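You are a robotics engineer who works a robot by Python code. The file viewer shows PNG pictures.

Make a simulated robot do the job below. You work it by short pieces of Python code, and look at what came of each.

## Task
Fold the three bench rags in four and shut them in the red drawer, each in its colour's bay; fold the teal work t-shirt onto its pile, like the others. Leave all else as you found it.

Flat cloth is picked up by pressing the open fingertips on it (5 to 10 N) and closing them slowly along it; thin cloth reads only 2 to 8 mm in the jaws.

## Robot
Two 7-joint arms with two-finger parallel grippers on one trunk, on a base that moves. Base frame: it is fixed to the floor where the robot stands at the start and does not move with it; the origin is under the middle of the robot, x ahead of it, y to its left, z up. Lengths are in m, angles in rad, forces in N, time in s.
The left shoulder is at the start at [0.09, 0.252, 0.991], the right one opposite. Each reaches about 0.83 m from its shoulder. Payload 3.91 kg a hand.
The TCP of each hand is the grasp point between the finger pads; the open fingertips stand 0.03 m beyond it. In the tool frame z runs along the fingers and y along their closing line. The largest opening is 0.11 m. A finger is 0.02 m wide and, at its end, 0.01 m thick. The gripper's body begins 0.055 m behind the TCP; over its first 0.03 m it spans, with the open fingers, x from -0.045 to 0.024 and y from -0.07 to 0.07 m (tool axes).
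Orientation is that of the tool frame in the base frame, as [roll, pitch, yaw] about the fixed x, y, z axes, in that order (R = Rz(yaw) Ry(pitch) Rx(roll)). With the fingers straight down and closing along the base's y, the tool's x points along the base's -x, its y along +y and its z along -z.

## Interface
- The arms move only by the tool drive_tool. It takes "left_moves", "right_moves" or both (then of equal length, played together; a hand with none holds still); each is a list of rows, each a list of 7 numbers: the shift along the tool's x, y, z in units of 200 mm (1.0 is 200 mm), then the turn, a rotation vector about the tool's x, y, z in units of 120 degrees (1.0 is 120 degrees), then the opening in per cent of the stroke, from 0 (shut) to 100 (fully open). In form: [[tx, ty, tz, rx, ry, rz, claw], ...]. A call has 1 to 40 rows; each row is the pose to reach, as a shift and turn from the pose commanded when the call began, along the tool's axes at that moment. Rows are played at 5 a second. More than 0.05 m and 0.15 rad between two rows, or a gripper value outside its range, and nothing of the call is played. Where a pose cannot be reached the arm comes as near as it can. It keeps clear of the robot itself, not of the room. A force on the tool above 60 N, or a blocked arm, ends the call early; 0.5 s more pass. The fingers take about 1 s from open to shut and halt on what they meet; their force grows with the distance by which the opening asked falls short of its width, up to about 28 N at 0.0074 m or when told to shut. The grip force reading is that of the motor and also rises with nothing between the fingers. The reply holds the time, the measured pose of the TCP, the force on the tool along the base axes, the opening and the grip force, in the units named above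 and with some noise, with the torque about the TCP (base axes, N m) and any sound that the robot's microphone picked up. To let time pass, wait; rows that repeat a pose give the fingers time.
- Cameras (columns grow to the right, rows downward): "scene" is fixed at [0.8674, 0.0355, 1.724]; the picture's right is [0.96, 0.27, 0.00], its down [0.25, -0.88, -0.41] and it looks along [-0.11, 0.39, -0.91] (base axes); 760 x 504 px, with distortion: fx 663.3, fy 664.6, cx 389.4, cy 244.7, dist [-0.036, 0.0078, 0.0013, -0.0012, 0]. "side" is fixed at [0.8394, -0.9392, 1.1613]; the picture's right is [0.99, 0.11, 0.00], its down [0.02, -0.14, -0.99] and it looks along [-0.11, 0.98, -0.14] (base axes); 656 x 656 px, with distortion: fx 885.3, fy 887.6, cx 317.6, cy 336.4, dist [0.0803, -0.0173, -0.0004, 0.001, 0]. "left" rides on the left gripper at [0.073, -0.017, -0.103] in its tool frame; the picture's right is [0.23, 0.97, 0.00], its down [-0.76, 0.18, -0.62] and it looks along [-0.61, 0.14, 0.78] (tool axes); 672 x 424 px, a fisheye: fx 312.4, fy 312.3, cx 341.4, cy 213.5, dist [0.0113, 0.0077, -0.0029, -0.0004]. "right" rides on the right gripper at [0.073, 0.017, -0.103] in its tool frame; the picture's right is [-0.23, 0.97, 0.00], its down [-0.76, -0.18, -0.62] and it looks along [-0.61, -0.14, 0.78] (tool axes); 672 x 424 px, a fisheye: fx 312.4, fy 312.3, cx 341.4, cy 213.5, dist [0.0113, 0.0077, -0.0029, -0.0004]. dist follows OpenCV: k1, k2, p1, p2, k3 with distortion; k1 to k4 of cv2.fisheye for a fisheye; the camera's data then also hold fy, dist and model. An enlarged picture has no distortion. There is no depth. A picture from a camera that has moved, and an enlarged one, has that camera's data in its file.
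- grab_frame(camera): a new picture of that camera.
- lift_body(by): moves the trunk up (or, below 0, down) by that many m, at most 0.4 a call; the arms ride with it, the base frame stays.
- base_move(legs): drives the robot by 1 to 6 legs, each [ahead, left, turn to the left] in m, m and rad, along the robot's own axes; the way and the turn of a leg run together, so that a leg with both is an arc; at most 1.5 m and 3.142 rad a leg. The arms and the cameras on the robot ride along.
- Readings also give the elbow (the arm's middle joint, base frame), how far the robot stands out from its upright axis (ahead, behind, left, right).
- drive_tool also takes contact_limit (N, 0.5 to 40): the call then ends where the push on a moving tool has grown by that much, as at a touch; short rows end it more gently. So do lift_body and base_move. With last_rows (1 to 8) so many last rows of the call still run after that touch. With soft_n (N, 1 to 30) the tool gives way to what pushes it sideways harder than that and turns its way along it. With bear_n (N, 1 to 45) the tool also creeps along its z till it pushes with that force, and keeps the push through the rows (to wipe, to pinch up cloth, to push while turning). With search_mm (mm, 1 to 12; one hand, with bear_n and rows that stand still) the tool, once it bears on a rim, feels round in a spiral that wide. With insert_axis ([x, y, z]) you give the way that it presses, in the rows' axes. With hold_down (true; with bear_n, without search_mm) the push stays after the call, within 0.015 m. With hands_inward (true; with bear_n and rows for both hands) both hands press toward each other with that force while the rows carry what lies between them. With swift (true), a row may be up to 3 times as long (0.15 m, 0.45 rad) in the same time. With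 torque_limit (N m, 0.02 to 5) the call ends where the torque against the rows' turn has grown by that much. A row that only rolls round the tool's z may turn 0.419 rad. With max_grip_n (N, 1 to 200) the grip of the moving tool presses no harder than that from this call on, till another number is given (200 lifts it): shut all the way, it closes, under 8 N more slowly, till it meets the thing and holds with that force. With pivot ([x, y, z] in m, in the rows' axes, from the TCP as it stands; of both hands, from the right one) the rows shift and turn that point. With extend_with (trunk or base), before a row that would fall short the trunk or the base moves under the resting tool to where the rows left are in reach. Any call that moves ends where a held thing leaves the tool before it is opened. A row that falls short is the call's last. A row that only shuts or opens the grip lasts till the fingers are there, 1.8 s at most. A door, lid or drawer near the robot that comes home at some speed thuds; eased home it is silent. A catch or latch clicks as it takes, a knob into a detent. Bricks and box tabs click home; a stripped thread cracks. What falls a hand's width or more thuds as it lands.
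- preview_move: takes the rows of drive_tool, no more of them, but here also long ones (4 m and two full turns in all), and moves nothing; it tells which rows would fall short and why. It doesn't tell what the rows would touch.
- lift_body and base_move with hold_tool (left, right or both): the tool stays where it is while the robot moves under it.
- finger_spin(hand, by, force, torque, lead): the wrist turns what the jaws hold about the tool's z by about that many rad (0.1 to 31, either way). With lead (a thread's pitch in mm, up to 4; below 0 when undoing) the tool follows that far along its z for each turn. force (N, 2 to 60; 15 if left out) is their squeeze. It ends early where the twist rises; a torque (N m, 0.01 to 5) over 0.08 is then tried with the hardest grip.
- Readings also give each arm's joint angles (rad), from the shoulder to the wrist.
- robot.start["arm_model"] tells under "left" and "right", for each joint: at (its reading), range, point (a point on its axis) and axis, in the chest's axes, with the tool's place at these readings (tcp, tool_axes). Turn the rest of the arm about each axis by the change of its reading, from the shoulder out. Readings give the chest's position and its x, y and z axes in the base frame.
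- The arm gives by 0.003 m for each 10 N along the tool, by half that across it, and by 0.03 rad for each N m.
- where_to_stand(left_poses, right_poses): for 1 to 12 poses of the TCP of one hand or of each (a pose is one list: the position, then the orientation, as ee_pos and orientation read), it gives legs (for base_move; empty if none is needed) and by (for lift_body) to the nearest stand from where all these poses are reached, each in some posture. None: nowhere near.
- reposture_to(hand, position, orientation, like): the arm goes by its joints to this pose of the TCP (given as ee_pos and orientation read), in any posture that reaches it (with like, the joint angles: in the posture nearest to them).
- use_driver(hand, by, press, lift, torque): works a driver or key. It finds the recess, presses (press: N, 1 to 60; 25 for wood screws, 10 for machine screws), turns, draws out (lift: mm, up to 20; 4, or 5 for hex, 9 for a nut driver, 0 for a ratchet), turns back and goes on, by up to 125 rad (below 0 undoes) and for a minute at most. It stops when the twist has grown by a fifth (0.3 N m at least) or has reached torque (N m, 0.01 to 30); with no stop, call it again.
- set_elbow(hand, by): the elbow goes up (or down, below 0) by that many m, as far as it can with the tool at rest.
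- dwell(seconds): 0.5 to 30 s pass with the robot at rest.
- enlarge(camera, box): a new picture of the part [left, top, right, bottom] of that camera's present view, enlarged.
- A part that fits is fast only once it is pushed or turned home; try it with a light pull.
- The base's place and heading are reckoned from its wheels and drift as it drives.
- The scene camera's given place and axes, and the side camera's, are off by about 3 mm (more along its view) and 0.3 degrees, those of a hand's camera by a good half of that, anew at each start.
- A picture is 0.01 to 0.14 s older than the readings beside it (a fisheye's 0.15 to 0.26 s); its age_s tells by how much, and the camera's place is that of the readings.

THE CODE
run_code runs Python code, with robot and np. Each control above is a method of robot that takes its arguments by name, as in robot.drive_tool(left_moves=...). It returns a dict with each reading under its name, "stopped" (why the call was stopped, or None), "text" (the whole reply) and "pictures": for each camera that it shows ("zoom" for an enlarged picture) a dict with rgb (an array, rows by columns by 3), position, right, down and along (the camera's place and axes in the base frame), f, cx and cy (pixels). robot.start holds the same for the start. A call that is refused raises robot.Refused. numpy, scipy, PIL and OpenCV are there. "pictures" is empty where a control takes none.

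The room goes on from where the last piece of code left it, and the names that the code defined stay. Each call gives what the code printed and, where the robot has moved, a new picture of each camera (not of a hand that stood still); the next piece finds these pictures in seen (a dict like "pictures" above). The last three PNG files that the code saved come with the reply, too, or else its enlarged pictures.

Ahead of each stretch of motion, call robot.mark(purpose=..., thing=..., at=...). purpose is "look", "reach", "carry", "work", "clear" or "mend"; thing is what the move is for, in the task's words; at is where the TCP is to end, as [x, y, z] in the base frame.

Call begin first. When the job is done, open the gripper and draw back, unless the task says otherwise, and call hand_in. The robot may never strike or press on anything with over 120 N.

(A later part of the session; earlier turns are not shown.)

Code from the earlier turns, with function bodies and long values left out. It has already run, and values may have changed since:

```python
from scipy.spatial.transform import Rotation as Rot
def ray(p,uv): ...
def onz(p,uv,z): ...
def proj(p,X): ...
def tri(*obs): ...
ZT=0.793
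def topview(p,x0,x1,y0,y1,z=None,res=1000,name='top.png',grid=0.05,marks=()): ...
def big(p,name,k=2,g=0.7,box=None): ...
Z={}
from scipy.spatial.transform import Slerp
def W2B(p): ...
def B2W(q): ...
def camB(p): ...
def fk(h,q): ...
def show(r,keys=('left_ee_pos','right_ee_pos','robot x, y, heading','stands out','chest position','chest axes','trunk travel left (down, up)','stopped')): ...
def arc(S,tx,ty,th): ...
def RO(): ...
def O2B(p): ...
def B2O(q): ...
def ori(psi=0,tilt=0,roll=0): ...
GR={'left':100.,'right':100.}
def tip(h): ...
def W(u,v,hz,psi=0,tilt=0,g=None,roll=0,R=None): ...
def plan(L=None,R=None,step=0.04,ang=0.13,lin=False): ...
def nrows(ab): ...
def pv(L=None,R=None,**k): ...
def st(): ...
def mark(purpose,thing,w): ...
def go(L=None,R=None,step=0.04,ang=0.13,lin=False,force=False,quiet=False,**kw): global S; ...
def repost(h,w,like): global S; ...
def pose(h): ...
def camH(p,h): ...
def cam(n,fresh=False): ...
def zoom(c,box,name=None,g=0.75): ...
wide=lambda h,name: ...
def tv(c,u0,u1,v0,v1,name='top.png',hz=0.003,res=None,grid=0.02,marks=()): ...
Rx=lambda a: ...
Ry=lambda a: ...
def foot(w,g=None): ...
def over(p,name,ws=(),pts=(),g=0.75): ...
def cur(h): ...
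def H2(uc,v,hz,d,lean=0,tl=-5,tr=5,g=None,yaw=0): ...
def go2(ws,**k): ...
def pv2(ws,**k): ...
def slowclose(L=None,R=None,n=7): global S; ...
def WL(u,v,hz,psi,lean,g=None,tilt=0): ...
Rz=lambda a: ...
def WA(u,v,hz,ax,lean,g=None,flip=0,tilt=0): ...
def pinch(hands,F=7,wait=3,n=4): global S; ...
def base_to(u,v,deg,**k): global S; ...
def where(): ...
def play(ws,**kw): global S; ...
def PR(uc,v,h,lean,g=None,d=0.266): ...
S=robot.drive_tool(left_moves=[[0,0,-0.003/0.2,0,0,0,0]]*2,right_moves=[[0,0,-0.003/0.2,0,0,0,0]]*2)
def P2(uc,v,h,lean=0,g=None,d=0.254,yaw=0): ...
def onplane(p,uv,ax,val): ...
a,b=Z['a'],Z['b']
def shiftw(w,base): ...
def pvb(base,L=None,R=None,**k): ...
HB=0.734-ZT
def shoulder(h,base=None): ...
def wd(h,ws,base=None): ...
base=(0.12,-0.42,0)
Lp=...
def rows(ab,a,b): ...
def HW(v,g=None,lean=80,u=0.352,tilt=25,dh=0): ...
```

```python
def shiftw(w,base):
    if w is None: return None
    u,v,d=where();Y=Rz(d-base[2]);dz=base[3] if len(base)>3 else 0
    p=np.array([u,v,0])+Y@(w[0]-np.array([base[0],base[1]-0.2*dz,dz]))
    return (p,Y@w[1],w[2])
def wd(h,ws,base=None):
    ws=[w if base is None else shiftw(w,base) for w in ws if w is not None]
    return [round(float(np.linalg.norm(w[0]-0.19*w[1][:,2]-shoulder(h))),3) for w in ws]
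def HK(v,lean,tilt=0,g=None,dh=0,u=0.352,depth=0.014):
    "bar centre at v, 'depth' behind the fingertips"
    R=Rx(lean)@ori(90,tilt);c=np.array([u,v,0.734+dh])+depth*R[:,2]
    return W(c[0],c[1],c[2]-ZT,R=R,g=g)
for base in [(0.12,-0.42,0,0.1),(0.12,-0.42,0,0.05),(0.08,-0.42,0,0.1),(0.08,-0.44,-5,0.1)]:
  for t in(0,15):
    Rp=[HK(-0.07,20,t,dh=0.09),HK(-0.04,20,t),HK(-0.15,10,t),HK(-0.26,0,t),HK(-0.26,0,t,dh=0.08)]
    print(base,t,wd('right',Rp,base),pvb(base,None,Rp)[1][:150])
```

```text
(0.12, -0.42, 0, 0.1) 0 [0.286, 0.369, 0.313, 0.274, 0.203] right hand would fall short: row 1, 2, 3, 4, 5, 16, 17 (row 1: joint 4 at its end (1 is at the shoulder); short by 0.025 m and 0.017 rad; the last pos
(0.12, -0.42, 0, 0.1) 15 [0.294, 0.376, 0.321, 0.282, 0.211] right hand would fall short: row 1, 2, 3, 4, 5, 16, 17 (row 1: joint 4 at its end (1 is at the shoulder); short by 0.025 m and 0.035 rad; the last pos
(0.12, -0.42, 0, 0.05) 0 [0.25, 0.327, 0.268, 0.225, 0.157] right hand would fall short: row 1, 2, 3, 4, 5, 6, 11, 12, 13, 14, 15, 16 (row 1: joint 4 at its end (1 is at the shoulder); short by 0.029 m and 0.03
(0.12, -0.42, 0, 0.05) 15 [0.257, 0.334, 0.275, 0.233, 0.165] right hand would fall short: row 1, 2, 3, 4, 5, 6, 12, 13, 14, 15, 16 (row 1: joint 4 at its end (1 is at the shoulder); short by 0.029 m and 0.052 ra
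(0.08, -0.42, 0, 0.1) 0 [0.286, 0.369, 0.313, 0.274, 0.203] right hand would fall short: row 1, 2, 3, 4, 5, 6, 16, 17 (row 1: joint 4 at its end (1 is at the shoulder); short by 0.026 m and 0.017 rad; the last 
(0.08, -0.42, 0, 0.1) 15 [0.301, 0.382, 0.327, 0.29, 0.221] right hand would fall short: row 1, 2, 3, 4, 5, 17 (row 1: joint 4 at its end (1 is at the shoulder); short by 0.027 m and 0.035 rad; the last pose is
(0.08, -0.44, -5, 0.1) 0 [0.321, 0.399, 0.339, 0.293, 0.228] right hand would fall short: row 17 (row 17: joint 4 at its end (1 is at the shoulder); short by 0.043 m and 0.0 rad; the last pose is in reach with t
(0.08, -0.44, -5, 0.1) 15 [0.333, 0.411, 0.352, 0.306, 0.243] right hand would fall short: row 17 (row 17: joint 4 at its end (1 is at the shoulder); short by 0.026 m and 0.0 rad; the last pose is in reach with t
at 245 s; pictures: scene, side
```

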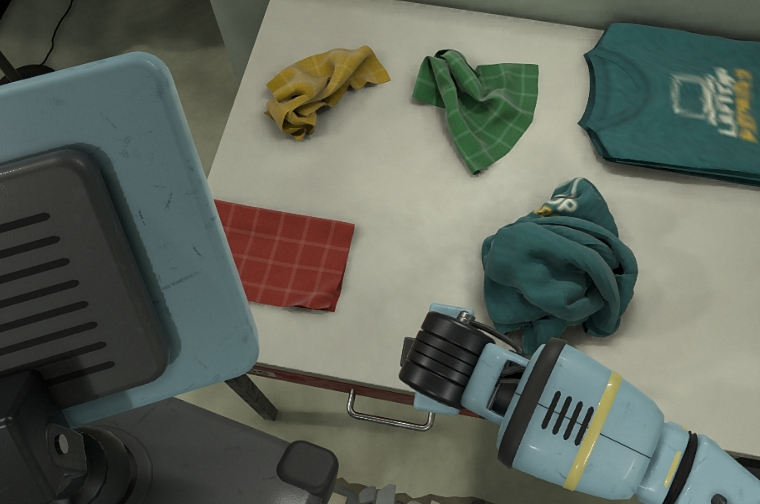

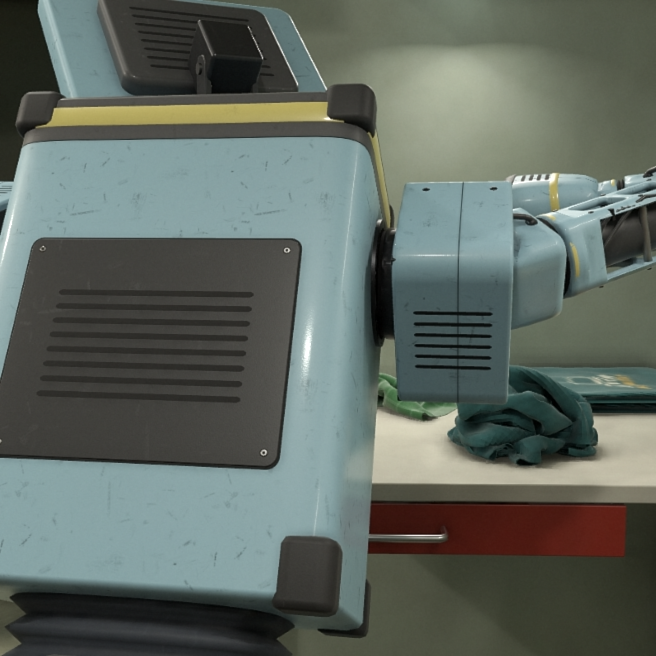

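```python
for base in [(0.10,-0.435,-10,0.09),(0.10,-0.435,-5,0.09),(0.07,-0.435,-8,0.09),(0.12,-0.435,-3,0.09)]:
    print(base)
    Rp=[shiftw(cur('right'),(0.116,-0.325,-9.7)),HK(-0.05,15,10,dh=0.09),HK(-0.04,20,10),HK(-0.15,10,10),HK(-0.26,0,10),HK(-0.26,0,10,dh=0.035)][1:]
    print(' pull',wd('right',Rp,base),pvb(base,None,Rp)[1][:130])
    Lq=Lp[:4]+[WL(0.097,0.212,0.06,-179,10),WL(0.097,0.212,0.0,-179,10),WL(0.097,0.212,0.15,-179,10)]
    Rq=[WL(0.33,0.03,0.1,75,0),WL(0.25,0.03,0.1,50,5),WL(0.2,0.03,0.1,30,8),WL(0.15,0.05,0.08,10,8),WL(0.097,0.09,0.06,0,8),WL(0.097,0.09,0.0,0,8),WL(0.097,0.09,0.15,0,8)]
    print(' pinch',wd('left',Lq,base)[-3:],wd('right',Rq,base)[-3:],pvb(base,Lq,Rq)[1][:330])
```

```text
(0.1, -0.435, -10, 0.09)
 pull [0.362, 0.408, 0.346, 0.296, 0.268] every row is in reach
 pinch [0.572, 0.587, 0.562] [0.562, 0.577, 0.551] every row is in reach
(0.1, -0.435, -5, 0.09)
 pull [0.342, 0.391, 0.331, 0.285, 0.255] right hand would fall short: row 15 (row 15: joint 4 at its end (1 is at the shoulder); short by 0.009 m and 0.0 rad; the last pos
 pinch [0.595, 0.609, 0.585] [0.541, 0.556, 0.53] left hand would fall short: row 35, 36, 37, 38 (row 35: the arm would meet the other arm; short by 0.036 m and 0.035 rad; another posture of the arm reaches the last pose; with extend_with the robot looks for a place from which the rows are in reach)
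right hand would fall short: row 34, 35 (row 34: the arm would meet the other a
(0.07, -0.435, -8, 0.09)
 pull [0.357, 0.404, 0.344, 0.296, 0.268] every row is in reach
 pinch [0.594, 0.608, 0.584] [0.54, 0.556, 0.529] left hand would fall short: row 36 (row 36: the arm would meet the other arm; short by 0.013 m and 0.0 rad; another posture of the arm reaches the last pose; with extend_with the robot looks for a place from which the rows are in reach)
(0.12, -0.435, -3, 0.09)
 pull [0.333, 0.383, 0.324, 0.279, 0.249] right hand would fall short: row 15 (row 15: joint 4 at its end (1 is at the shoulder); short by 0.016 m and 0.0 rad; the last pos
 pinch [0.596, 0.61, 0.586] [0.542, 0.558, 0.531] every row is in reach
at 245 s; pictures: scene, side
```

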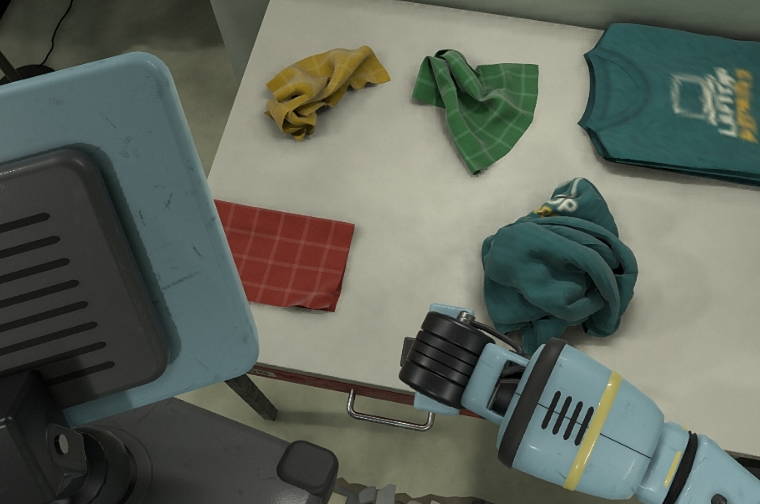

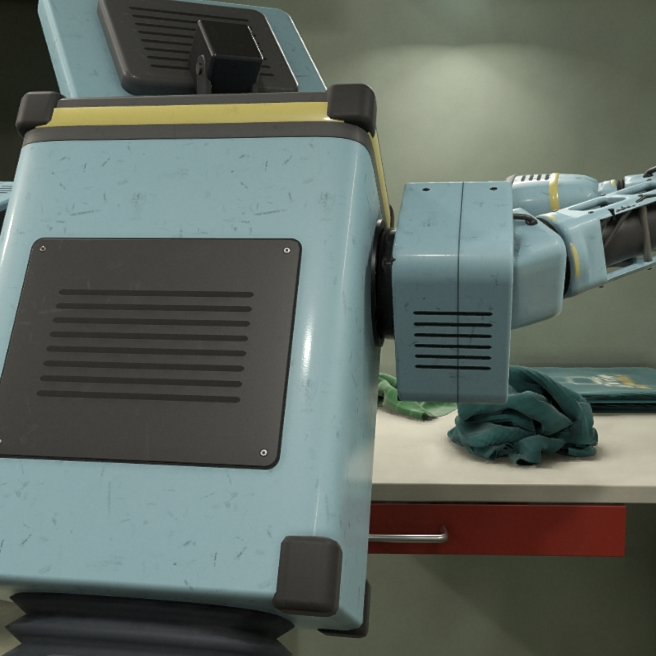

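```python
def along(w,d,g='same'): return (w[0]+d*w[1][:,2],w[1],w[2] if g=='same' else (None if g is None else g/0.11*100))
hk=HK(-0.042,20,10,g=0.028)
mark('reach','red drawer',hk)
S=robot.lift_body(by=0.09);base_to(0.10,-0.435,-10);st()
L=[W(-0.09,0.10,0.10,R=Ry(-55)@ori(-25)),W(-0.05,0.17,0.10,R=Ry(-20)@ori(-70)),W(0.03,0.2,0.10,-130,0),WL(0.097,0.212,0.09,-179,5,g=0.044)]
R=[None,None,None,along(hk,-0.075)]
c0=cur('right');R=[(c0[0]+(R[3][0]-c0[0])*f,Slerp([0,1],Rot.from_matrix([c0[1],R[3][1]]))(f).as_matrix(),R[3][2]) for f in(0.3,0.6,0.85,1)]
print(pv(L,R));go(L,R)
zoom('right',[250,60,480,260],'a');
```

```text
base [  0.103  -0.439 -10.09 ] None None
left tip [-0.098   0.0431  0.0824] z [ 1.   -0.01 -0.  ] y [-0.  0. -1.] w 0.0632 gf 0.1 F [0.7 0.4 1. ] elb [-0.34 -0.26  0.94] q [ 0.46  0.71 -0.07  1.37  2.3  -1.48 -0.11]
right tip [ 0.3868 -0.0948  0.2102] z [ 0.    0.26 -0.97] y [-0.   -0.97 -0.26] w 0.0302 gf 0.1 F [ 1.  -0.3  0.1] elb [ 0.66 -0.28  1.16] q [ 1.78  1.02 -1.26  2.42  1.4  -1.66 -0.37]
t 248.5 stopped None {}
(29, 'every row is in reach')
left tip [0.0975 0.2125 0.0898] z [-0.    0.08 -1.  ] y [1.   0.01 0.  ] w 0.0444 gf 0.1 F [ 0.4 -3.8  1.9] elb [-0.13 -0.02  1.09] q [ 1.62  0.23 -1.17  1.    1.06 -1.6  -2.27]
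right tip [ 0.3625 -0.063  -0.0026] z [-0.17  0.34 -0.93] y [ 0.   -0.94 -0.34] w 0.027 gf 0.0 F [ 1.2 -0.1  0.3] elb [ 0.64 -0.31  1.07] q [ 1.31  0.99 -1.5   2.18  0.79 -1.08 -0.48]
t 254.7 stopped None {"left joints allow a turn about the tool's z of": [0.698, -5.76], "right joints allow a turn about the tool's z of": [4.712, -3.142]}
at 255 s; pictures: scene, right, left, side, a.png
```

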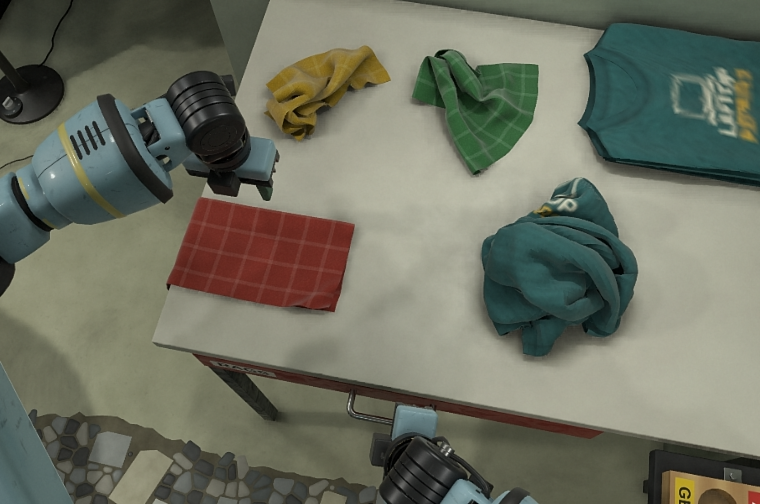

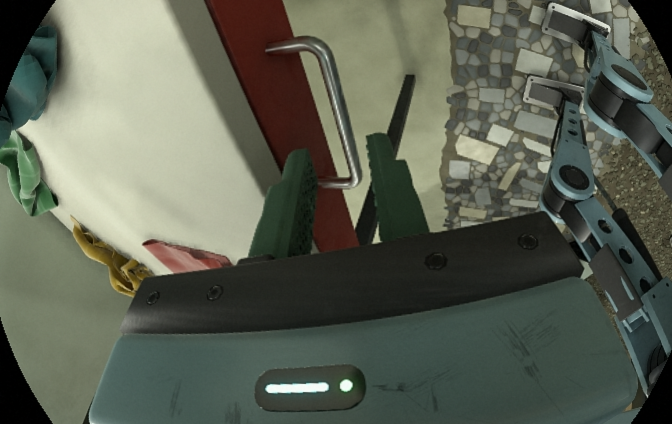

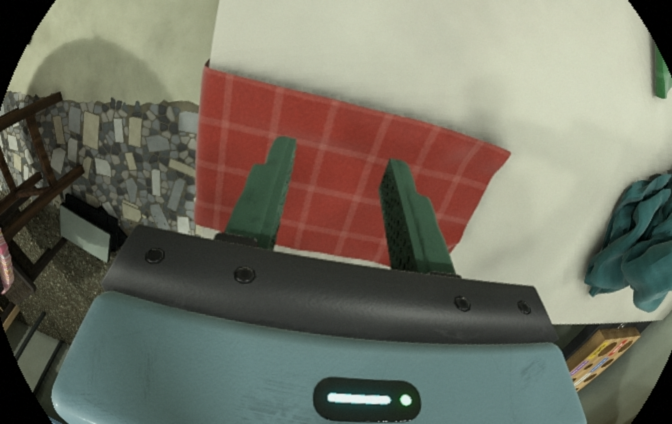

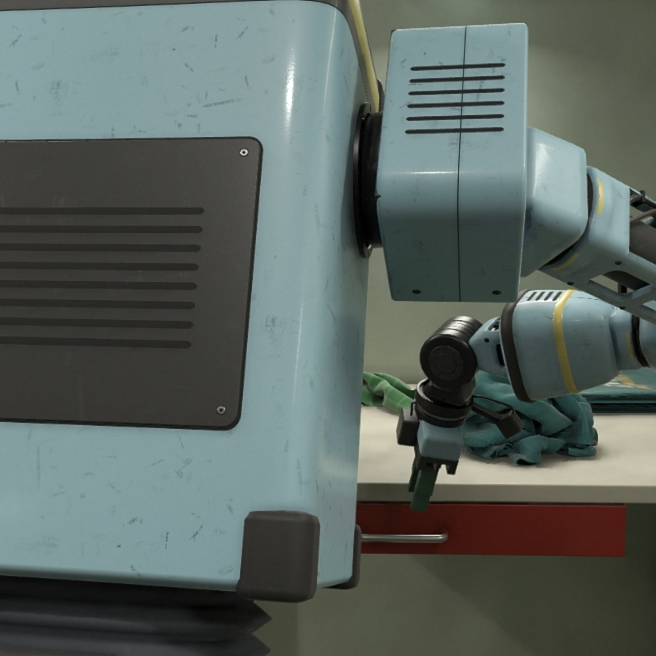

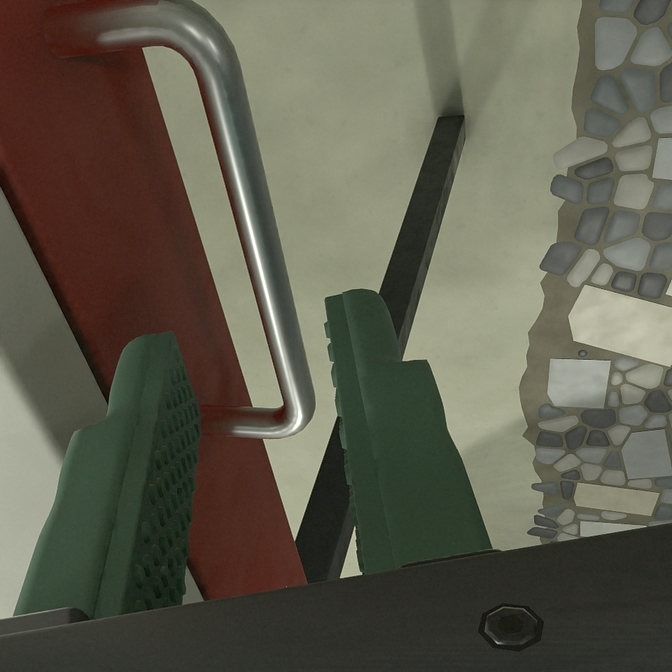

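```python
n=Z['a']
for nm,p1,p2 in[('lroot',(191,590),(201,420)),('lbend',(298,577),(293,414)),('rbend',(301,185),(199,37)),('rroot',(166,186),(55,30))]:
    print(nm,tri((a,p1),(n,p2)))
for z in(0.73,0.734,0.738): print(onz(n,(253,230),z).round(4),onz(n,(286,350),z).round(4))
```

```text
lroot (array([ 0.2879, -0.0041,  0.7308]), [0.0006, 0.0006])
lbend (array([ 0.2895, -0.0363,  0.7284]), [0.0003, 0.0003])
rbend (array([ 0.401 , -0.0373,  0.7279]), [0.0007, 0.0007])
rroot (array([ 0.407 , -0.0048,  0.7299]), [0.0008, 0.0008])
[ 0.3556 -0.0394  0.73  ] [ 0.3171 -0.0401  0.73  ]
[ 0.3581 -0.0413  0.734 ] [ 0.3205 -0.042   0.734 ]
[ 0.3605 -0.0432  0.738 ] [ 0.3239 -0.0439  0.738 ]
at 255 s; pictures: none, as the robot has not moved
```

```python
def HK(v,lean,tilt=10,g=None,dh=0,u=0.349,depth=0.015):
    R=Rx(lean)@ori(90,tilt);c=np.array([u,v,0.729+dh])+depth*R[:,2]
    return W(c[0],c[1],c[2]-ZT,R=R,g=g)
w=HK(-0.0395,20,g=0.027)
mark('reach','red drawer',w)
ok=go(None,[along(w,-0.03),w],step=0.025,quiet=True)
print(S['right_wrist_force'])
go(None,[HK(-0.0395,20,g=0)],max_grip_n=12)
mark('work','red drawer',HK(-0.16,10))
ok=go(None,[HK(-0.06,19)],step=0.01,contact_limit=25)
if ok: go(None,[HK(-0.18,9)],step=0.022)
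```

```text
[0.7, 0.0, 0.8]
left tip [0.0973 0.2123 0.0896] z [-0.    0.08 -1.  ] y [1.   0.02 0.  ] w 0.0444 gf 0.0 F [ 0.5 -3.3  2. ] elb [-0.13 -0.02  1.09] q [ 1.62  0.23 -1.17  1.    1.06 -1.6  -2.26]
right tip [ 0.3467 -0.0351 -0.0774] z [-0.18  0.34 -0.92] y [-0.01 -0.94 -0.34] w 0.0099 gf 11.2 F [0.8 0.3 0.5] elb [ 0.61 -0.29  1.03] q [ 1.24  0.83 -1.56  1.92  0.7  -0.95 -0.48]
t 257.1 stopped None {"right joints allow a turn about the tool's z of": [4.712, -3.316]}
left tip [0.0974 0.2125 0.0896] z [-0.    0.08 -1.  ] y [1.   0.02 0.  ] w 0.0444 gf 0.0 F [ 0.5 -3.5  2.3] elb [-0.13 -0.02  1.09] q [ 1.62  0.23 -1.17  1.    1.06 -1.6  -2.26]
right tip [ 0.3465 -0.0531 -0.0774] z [-0.17  0.32 -0.93] y [ 0.01 -0.94 -0.33] w 0.0099 gf 10.8 F [ 0.6  3.4 -0.1] elb [ 0.62 -0.29  1.03] q [ 1.23  0.86 -1.56  1.97  0.68 -0.98 -0.46]
t 258.2 stopped None {"right joints allow a turn about the tool's z of": [4.712, -3.316]}
left tip [0.0971 0.2123 0.0896] z [-0.    0.08 -1.  ] y [1.   0.02 0.  ] w 0.0444 gf 0.1 F [ 0.7 -3.4  2.1] elb [-0.13 -0.02  1.09] q [ 1.62  0.23 -1.17  1.    1.06 -1.6  -2.26]
right tip [ 0.3452 -0.1789 -0.0776] z [-0.17  0.16 -0.97] y [ 0.   -0.99 -0.16] w 0.0099 gf 10.4 F [-0.2  3.5  2.5] elb [ 0.64 -0.34  1.04] q [ 1.11  1.   -1.6   2.24  0.65 -1.09 -0.36]
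t 259.7 stopped None {"right joints allow a turn about the tool's z of": [4.712, -3.316]}
at 260 s; pictures: scene, right, side
```

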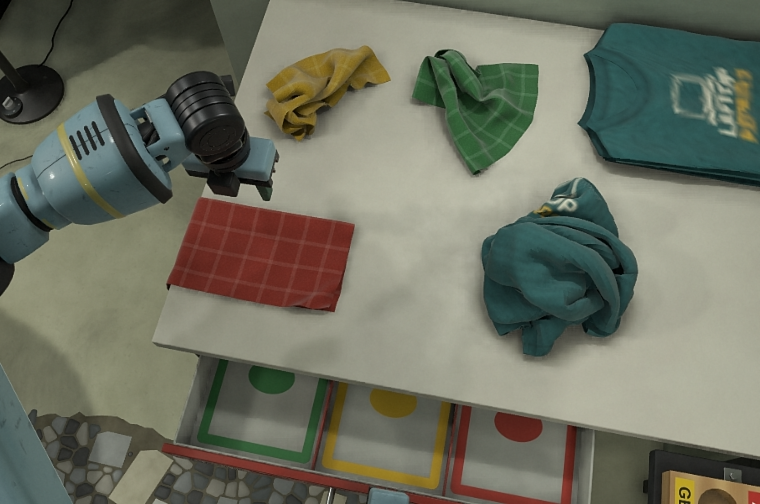

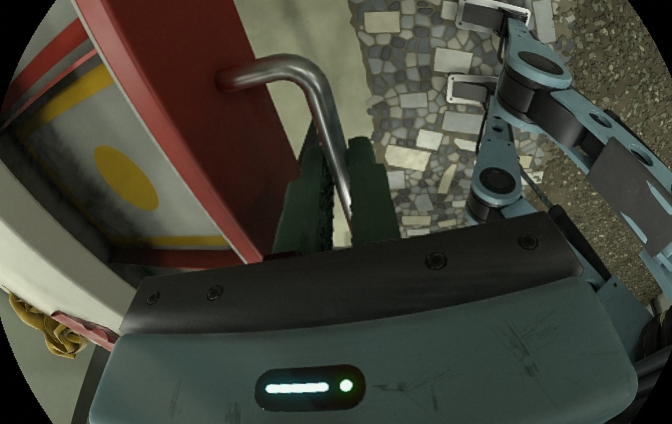

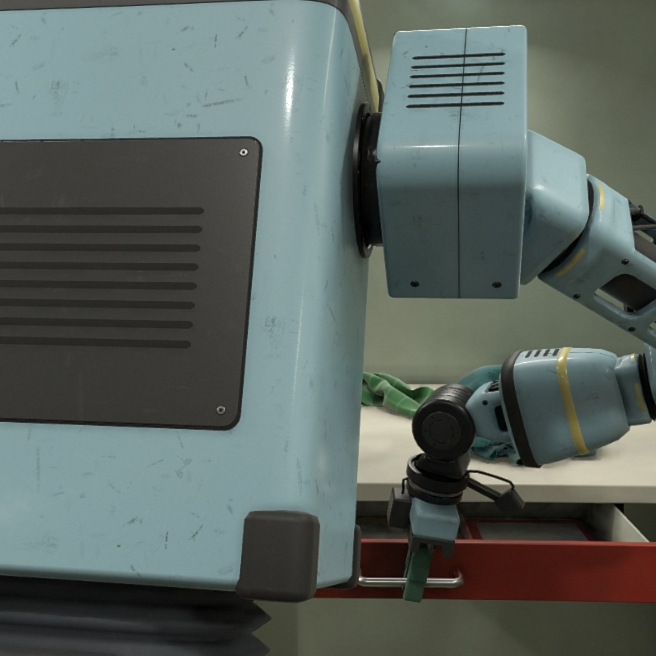

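```python
zoom('scene',[150,330,620,504],'b');zoom('right',[0,20,300,320],'a');zoom('side',[350,470,656,620],'c');
```

```text
at 260 s; pictures: b.png, a.png, c.png
```

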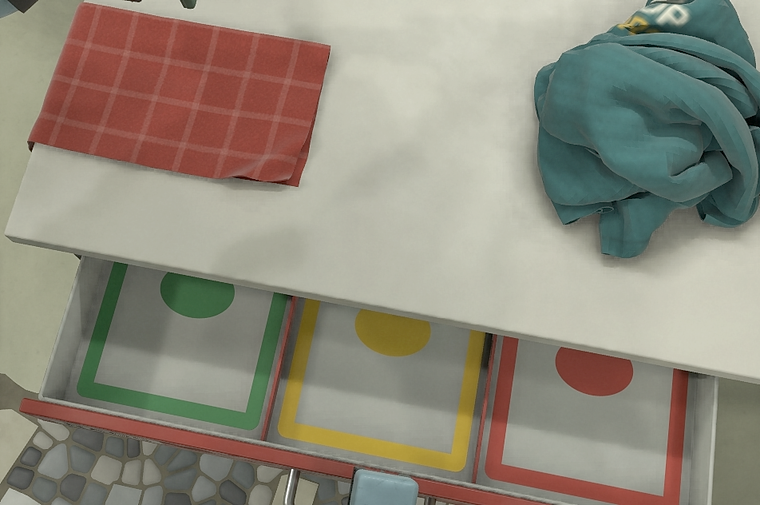

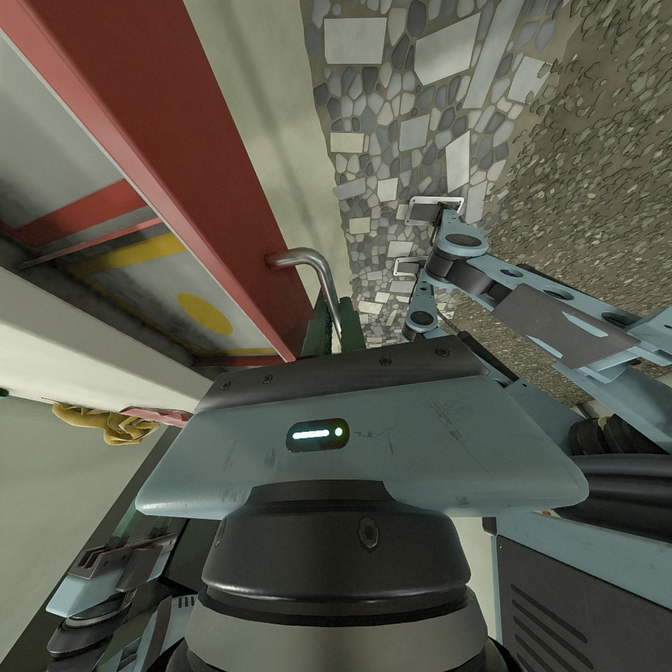

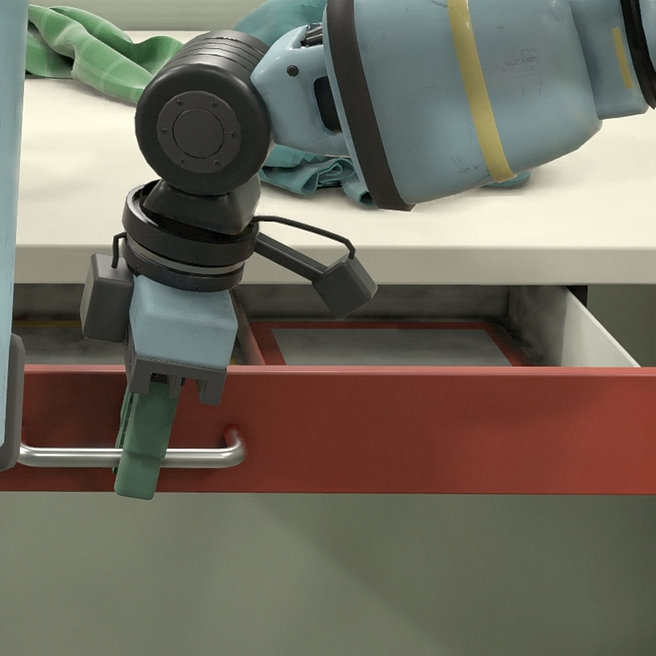

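```python
a,b,c=Z['a'],Z['b'],Z['c']
x,e=tri((a,(204,313)),(b,(393,329)));print('yellow dot',x,e)
ZF=x[2]
for nm,uv in dict(gdot=(197,290),ydot=(393,329),rdot=(594,367),gFL=(77,393),gFR=(257,430),yFL=(278,437),yFR=(463,473),rFL=(485,478),rFR=(676,515)).items(): print(nm,onz(b,uv,ZF).round(3))
print('back of red outline',onz(c,(252,323),ZF).round(3),onz(c,(497,322),ZF).round(3),'back wall foot',onz(c,(505,317),ZF).round(3))
for z in(0.72,0.73,0.74,0.75): print(z,'divider',onz(b,(490,380),z).round(3),onz(a,(90,243),z).round(3),onz(c,(258,355),z).round(3))
print('front top',onplane(c,(400,374),1,-0.145),onplane(c,(400,366),1,-0.13),'bottom',onplane(c,(400,492),1,-0.145))
print('panel',onz(b,(150,432),0.765),onz(b,(150,418),0.765),onz(b,(150,414),0.76),'side',onz(b,(714,440),0.76),onz(b,(60,335),0.76))
```

```text
yellow dot [ 0.3521 -0.0009  0.6995] [0.003, 0.003]
gdot [0.161 0.002 0.699]
ydot [0.355 0.    0.699]
rdot [0.547 0.001 0.699]
gFL [ 0.076 -0.113  0.699]
gFR [ 0.249 -0.113  0.699]
yFL [ 0.269 -0.116  0.699]
yFR [ 0.441 -0.115  0.699]
rFL [ 0.461 -0.115  0.699]
rFR [ 0.633 -0.114  0.699]
back of red outline [0.463 0.13  0.699] [0.634 0.136 0.699] back wall foot [0.643 0.146 0.699]
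0.72 divider [ 0.451 -0.032  0.72 ] [ 0.44  -0.004  0.72 ] [0.45  0.013 0.72 ]
0.73 divider [ 0.451 -0.034  0.73 ] [ 0.44  -0.023  0.73 ] [ 0.446 -0.013  0.73 ]
0.74 divider [ 0.45  -0.036  0.74 ] [ 0.44  -0.042  0.74 ] [ 0.442 -0.04   0.74 ]
0.75 divider [ 0.449 -0.037  0.75 ] [ 0.44  -0.062  0.75 ] [ 0.438 -0.067  0.75 ]
front top [ 0.5041 -0.145  -0.0238] [ 0.5074 -0.13   -0.0249] bottom [ 0.5064 -0.145  -0.0921]
panel [ 0.1678 -0.1375  0.765 ] [ 0.1646 -0.1263  0.765 ] [ 0.1625 -0.1227  0.76  ] side [ 0.6459 -0.0524  0.76  ] [ 0.0645 -0.0722  0.76  ]
at 260 s; pictures: none, as the robot has not moved
```

```python
mark('work','red drawer',HK(-0.255,2))
ok=go(None,[HK(-0.255,2)],step=0.015,contact_limit=15)
```

```text
left tip [0.0967 0.2122 0.0898] z [ 0.    0.08 -1.  ] y [1.   0.02 0.  ] w 0.0444 gf 0.0 F [ 0.7 -3.8  2.2] elb [-0.13 -0.02  1.09] q [ 1.62  0.23 -1.17  1.01  1.06 -1.61 -2.26]
right tip [ 0.3445 -0.2548 -0.0776] z [-0.18  0.03 -0.98] y [ 0.   -1.   -0.03] w 0.0099 gf 10.6 F [-3.6  3.2  3.7] elb [ 0.65 -0.37  1.04] q [ 1.06  1.07 -1.67  2.35  0.65 -1.12 -0.32]
t 263.0 stopped None {"right joints allow a turn about the tool's z of": [4.712, -3.142]}
at 263 s; pictures: scene, right, side
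```

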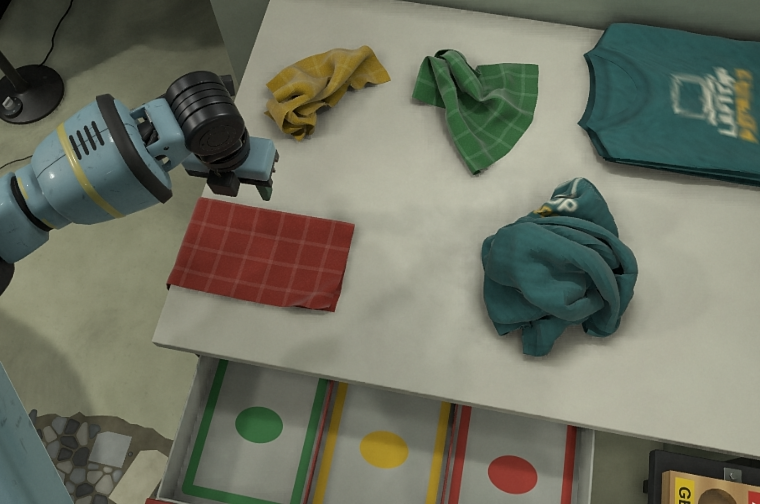

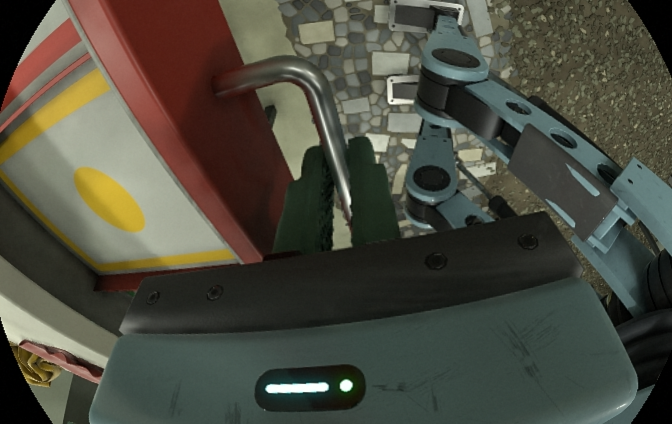

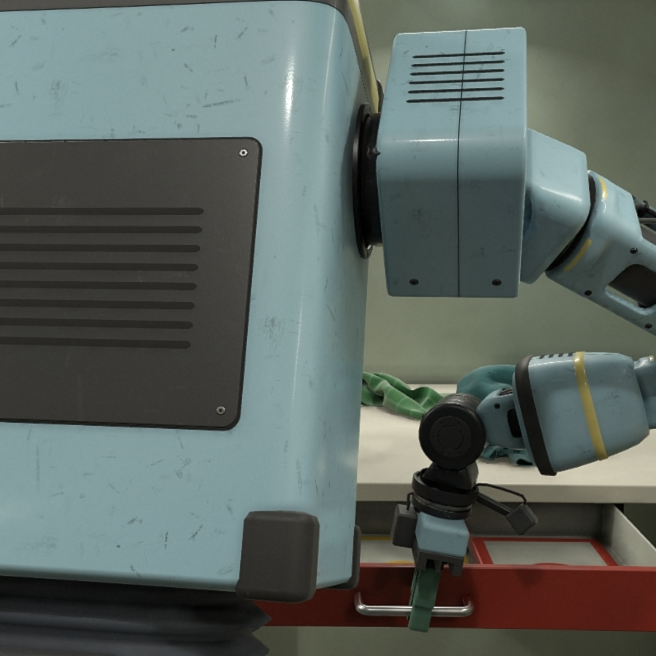

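```python
R=[HK(-0.255,2,g=0.024),HK(-0.26,2,tilt=18,dh=0.03),WL(0.36,-0.255,-0.005,88,-6,tilt=25),WL(0.33,-0.15,0.03,75,0,tilt=12),WL(0.26,-0.03,0.07,50,6,g=0.044),WL(0.17,0.03,0.08,20,12),WL(0.097,0.06,0.07,0,14)]
print(wd('right',R),pv(None,R))
mark('reach','red rag',R[-1])
go(None,R,max_grip_n=200)
tv('left',-0.04,0.27,0.04,0.28,'b.png');tv('right',-0.04,0.27,0.04,0.28,'c.png');
```

```text
[0.309, 0.291, 0.296, 0.309, 0.405, 0.467, 0.522] (17, 'every row is in reach')
left tip [0.0971 0.2122 0.0898] z [-0.    0.08 -1.  ] y [1.   0.02 0.  ] w 0.0444 gf 0.0 F [ 0.8 -3.5  2.1] elb [-0.13 -0.02  1.09] q [ 1.62  0.23 -1.17  1.    1.06 -1.6  -2.26]
right tip [0.1002 0.0626 0.0658] z [ 0.01  0.24 -0.97] y [-1.    0.01 -0.01] w 0.0429 gf 0.0 F [-0.3  0.2 -0.3] elb [ 0.37 -0.13  1.05] q [ 1.49 -0.04 -1.36  1.42  0.86 -1.63  1.18]
t 266.9 stopped None {"right joints allow a turn about the tool's z of": [2.269, -4.363]}
at 267 s; pictures: scene, right, side, b.png, c.png
```

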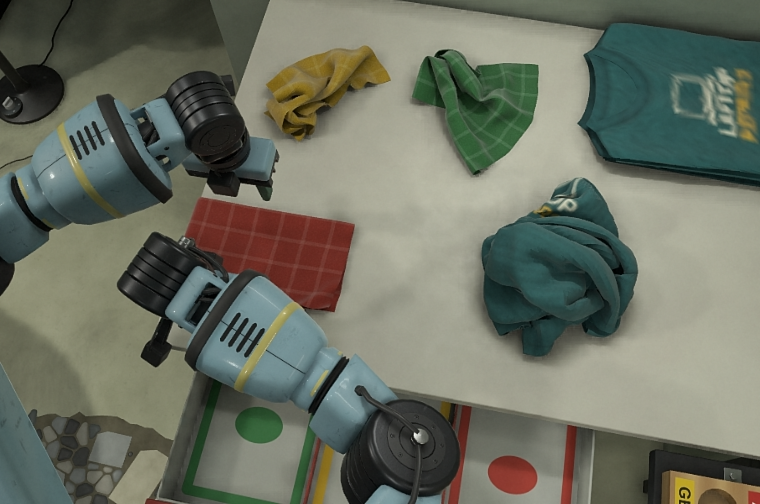

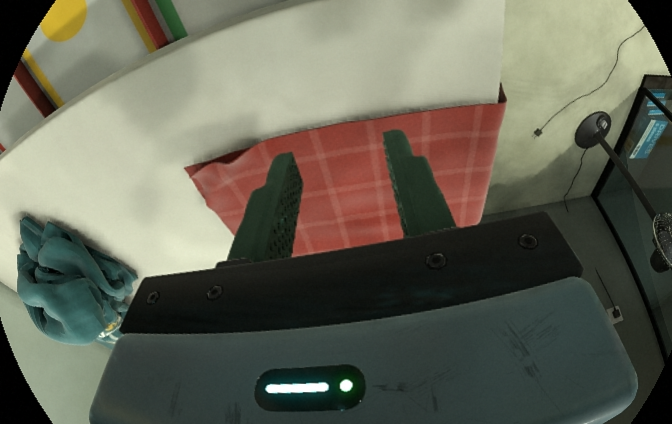

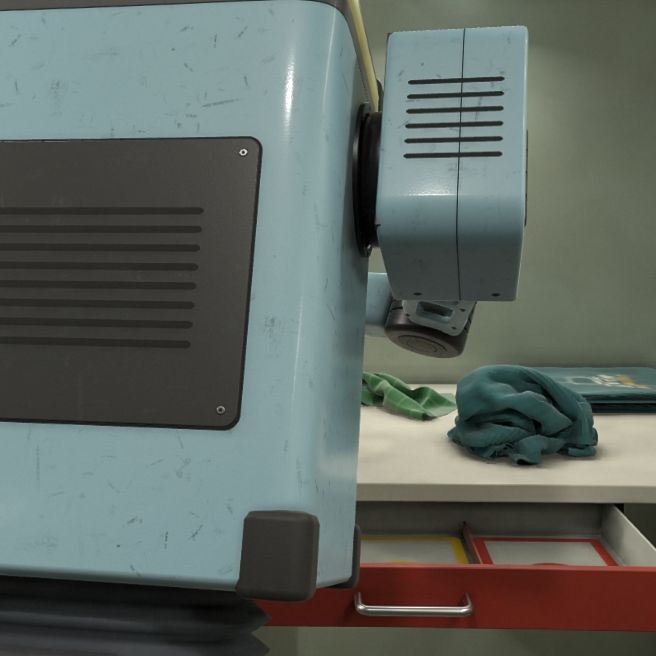

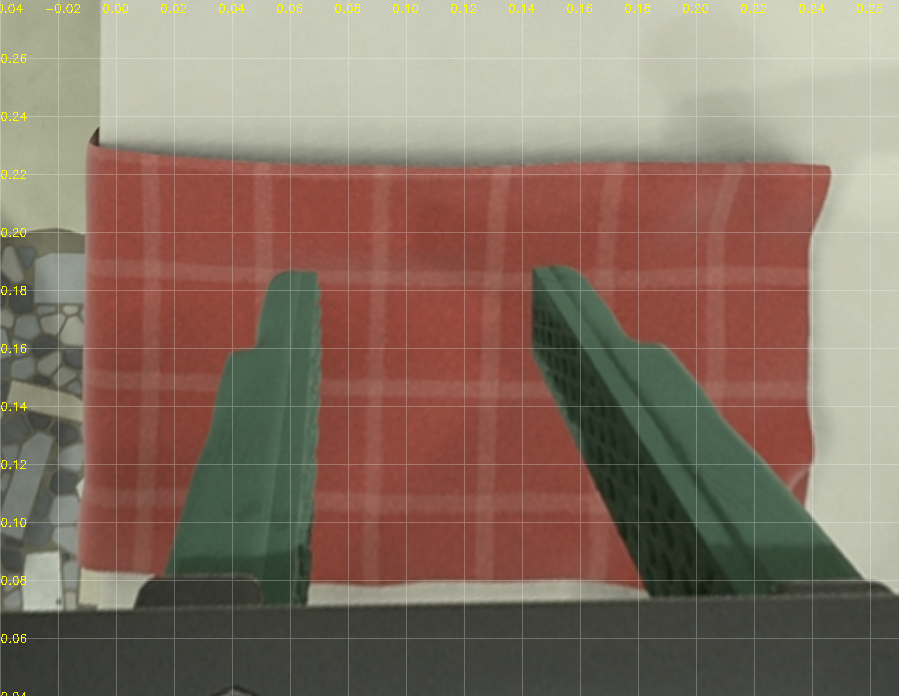

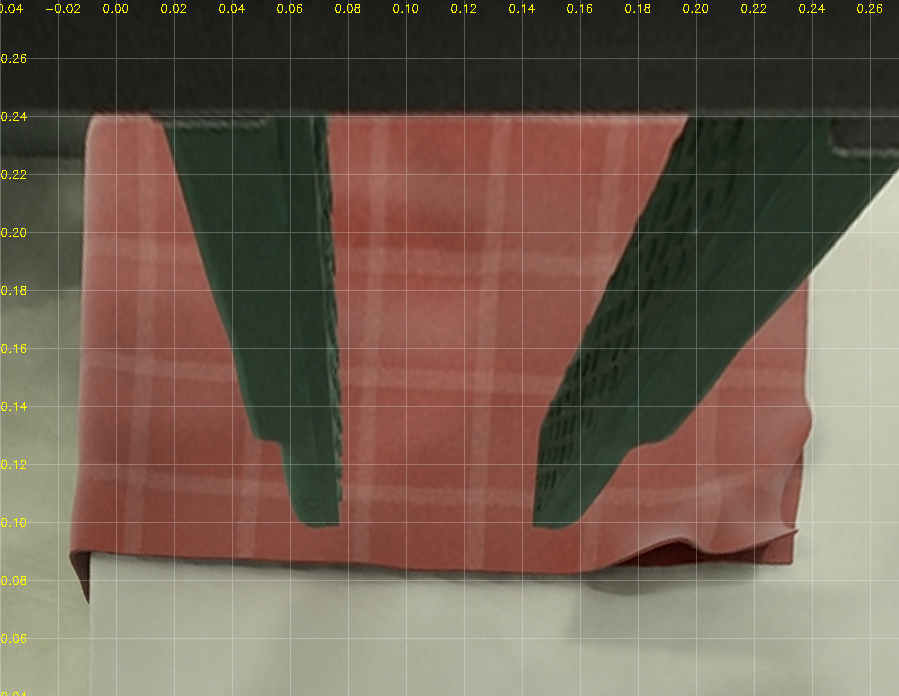

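```python
def bear_slide(h,d,F=5,wait=3,n=4,then_close=False,nc=4,**kw):
    global S
    R=pose(h)[1];s=R.T@np.array(d,float)/0.2;g=GR[h]
    r=[[0]*6+[g]]*wait+[[*map(float,s*f),0,0,0,g] for f in np.linspace(0,1,n+1)[1:]]
    if then_close:
        r+=[[*map(float,s),0,0,0,float(x)] for x in np.linspace(g,14,nc+1)[1:]]+[[*map(float,s),0,0,0,0]]*2;GR[h]=0.
    S=robot.drive_tool(**{h+'_moves':r},bear_n=F,**kw);st()
w=WL(0.0925,0.197,0.007,-181,3,g=0.044)
mark('reach','red rag',w)
go([w],None,step=0.03,quiet=True)
mark('work','red rag',WL(0.0925,0.219,0.003,-181,3))
bear_slide('left',[0.0005,0.022,0],F=5)
tv('left',-0.04,0.27,0.04,0.28,'b.png');tv('right',-0.04,0.27,0.04,0.28,'c.png');
```

```text
left tip [0.0927 0.2189 0.0027] z [ 0.    0.05 -1.  ] y [ 1.   -0.01  0.  ] w 0.0444 gf 0.0 F [ 0.4 -3.5  2.3] elb [-0.1  -0.04  1.07] q [ 1.54  0.14 -1.22  0.74  1.06 -1.42 -2.42]
right tip [0.1004 0.0623 0.0658] z [ 0.01  0.24 -0.97] y [-1.    0.01 -0.  ] w 0.0429 gf 0.1 F [-0.4  0.6 -0.3] elb [ 0.37 -0.13  1.05] q [ 1.49 -0.04 -1.36  1.42  0.86 -1.63  1.18]
t 269.8 stopped None {"left joints allow a turn about the tool's z of": [0.524, -5.585]}
at 270 s; pictures: scene, left, side, b.png, c.png
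```

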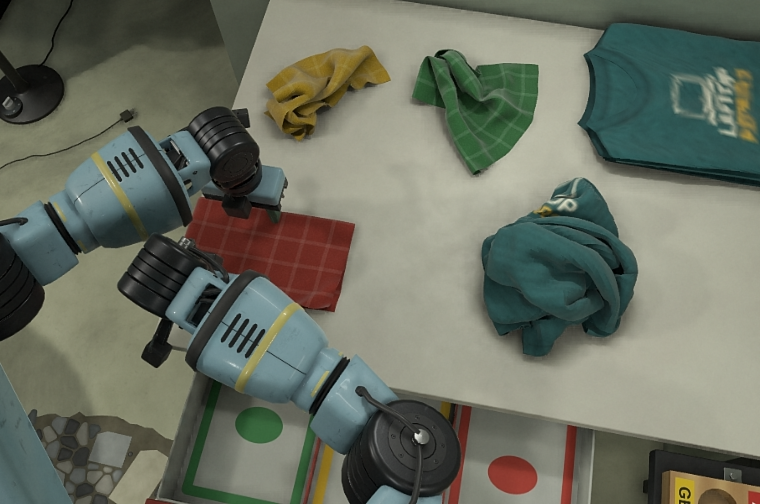

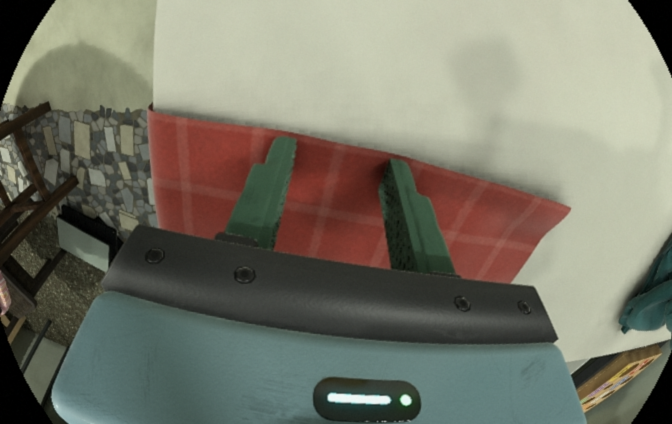

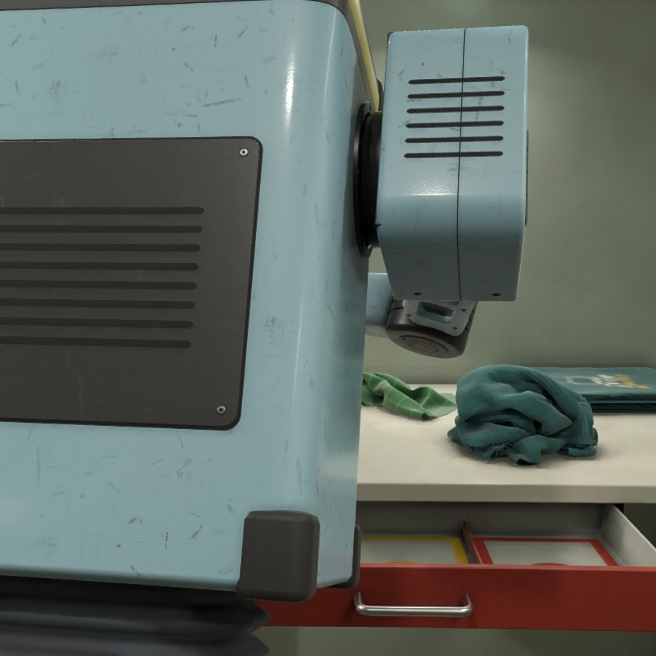

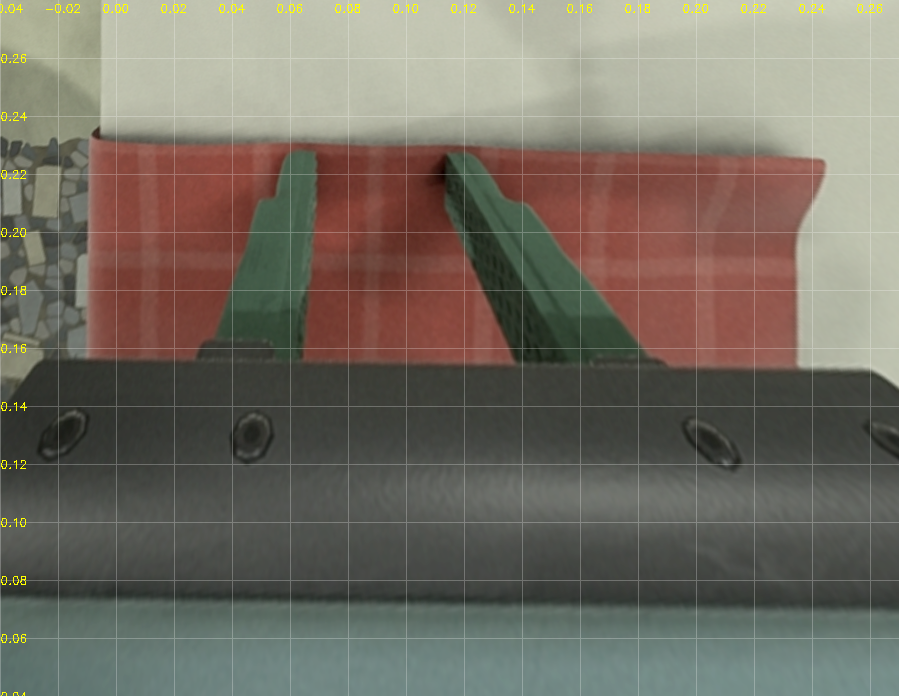

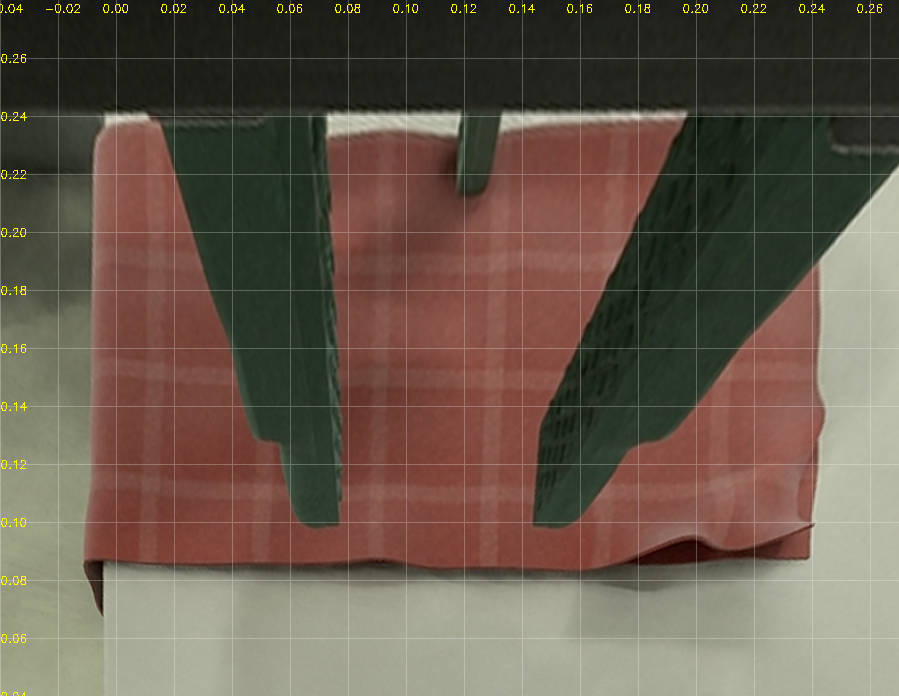

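```python
mark('mend','red rag',WL(0.092,0.221,0.001,-181,3))
go([WL(0.092,0.212,0.008,-181,3),WL(0.0915,0.199,0.007,-181,3),WL(0.0915,0.198,-0.0005,-181,3)],None,step=[0.012,0.012,0.004])
Fz=S['left_wrist_force'][2]-2.2;print(Fz)
if 2.5<Fz<14:
    bear_slide('left',[0.0005,0.023,0],F=7,wait=1)
tv('left',-0.04,0.27,0.04,0.28,'b.png');tv('right',-0.04,0.27,0.04,0.28,'c.png');
```

```text
left tip [0.0917 0.1985 0.0007] z [-0.    0.05 -1.  ] y [ 1.   -0.02 -0.01] w 0.0444 gf 0.3 F [ 0.5 -3.1  5.2] elb [-0.13 -0.04  1.06] q [ 1.5   0.21 -1.23  0.92  1.04 -1.46 -2.34]
right tip [0.1004 0.0623 0.0659] z [ 0.01  0.24 -0.97] y [-1.    0.01 -0.  ] w 0.0429 gf 0.0 F [-0.6  0.4 -0.6] elb [ 0.37 -0.13  1.05] q [ 1.49 -0.04 -1.36  1.42  0.86 -1.63  1.18]
t 271.0 stopped None {"left joints allow a turn about the tool's z of": [0.698, -2.443]}
3.0
left tip [0.0927 0.2207 0.0008] z [-0.    0.05 -1.  ] y [ 1.   -0.02 -0.  ] w 0.0444 gf 0.1 F [ 0.3 -4.4  4.9] elb [-0.1  -0.04  1.07] q [ 1.54  0.12 -1.22  0.7   1.05 -1.42 -2.45]
right tip [0.1003 0.0623 0.0657] z [ 0.01  0.24 -0.97] y [-1.    0.01 -0.  ] w 0.0429 gf 0.0 F [-0.5  0.5 -0.4] elb [ 0.37 -0.13  1.05] q [ 1.49 -0.04 -1.36  1.42  0.86 -1.63  1.18]
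t 272.4 stopped None {"left joints allow a turn about the tool's z of": [0.524, -5.585]}
at 273 s; pictures: scene, side, b.png, c.png
```

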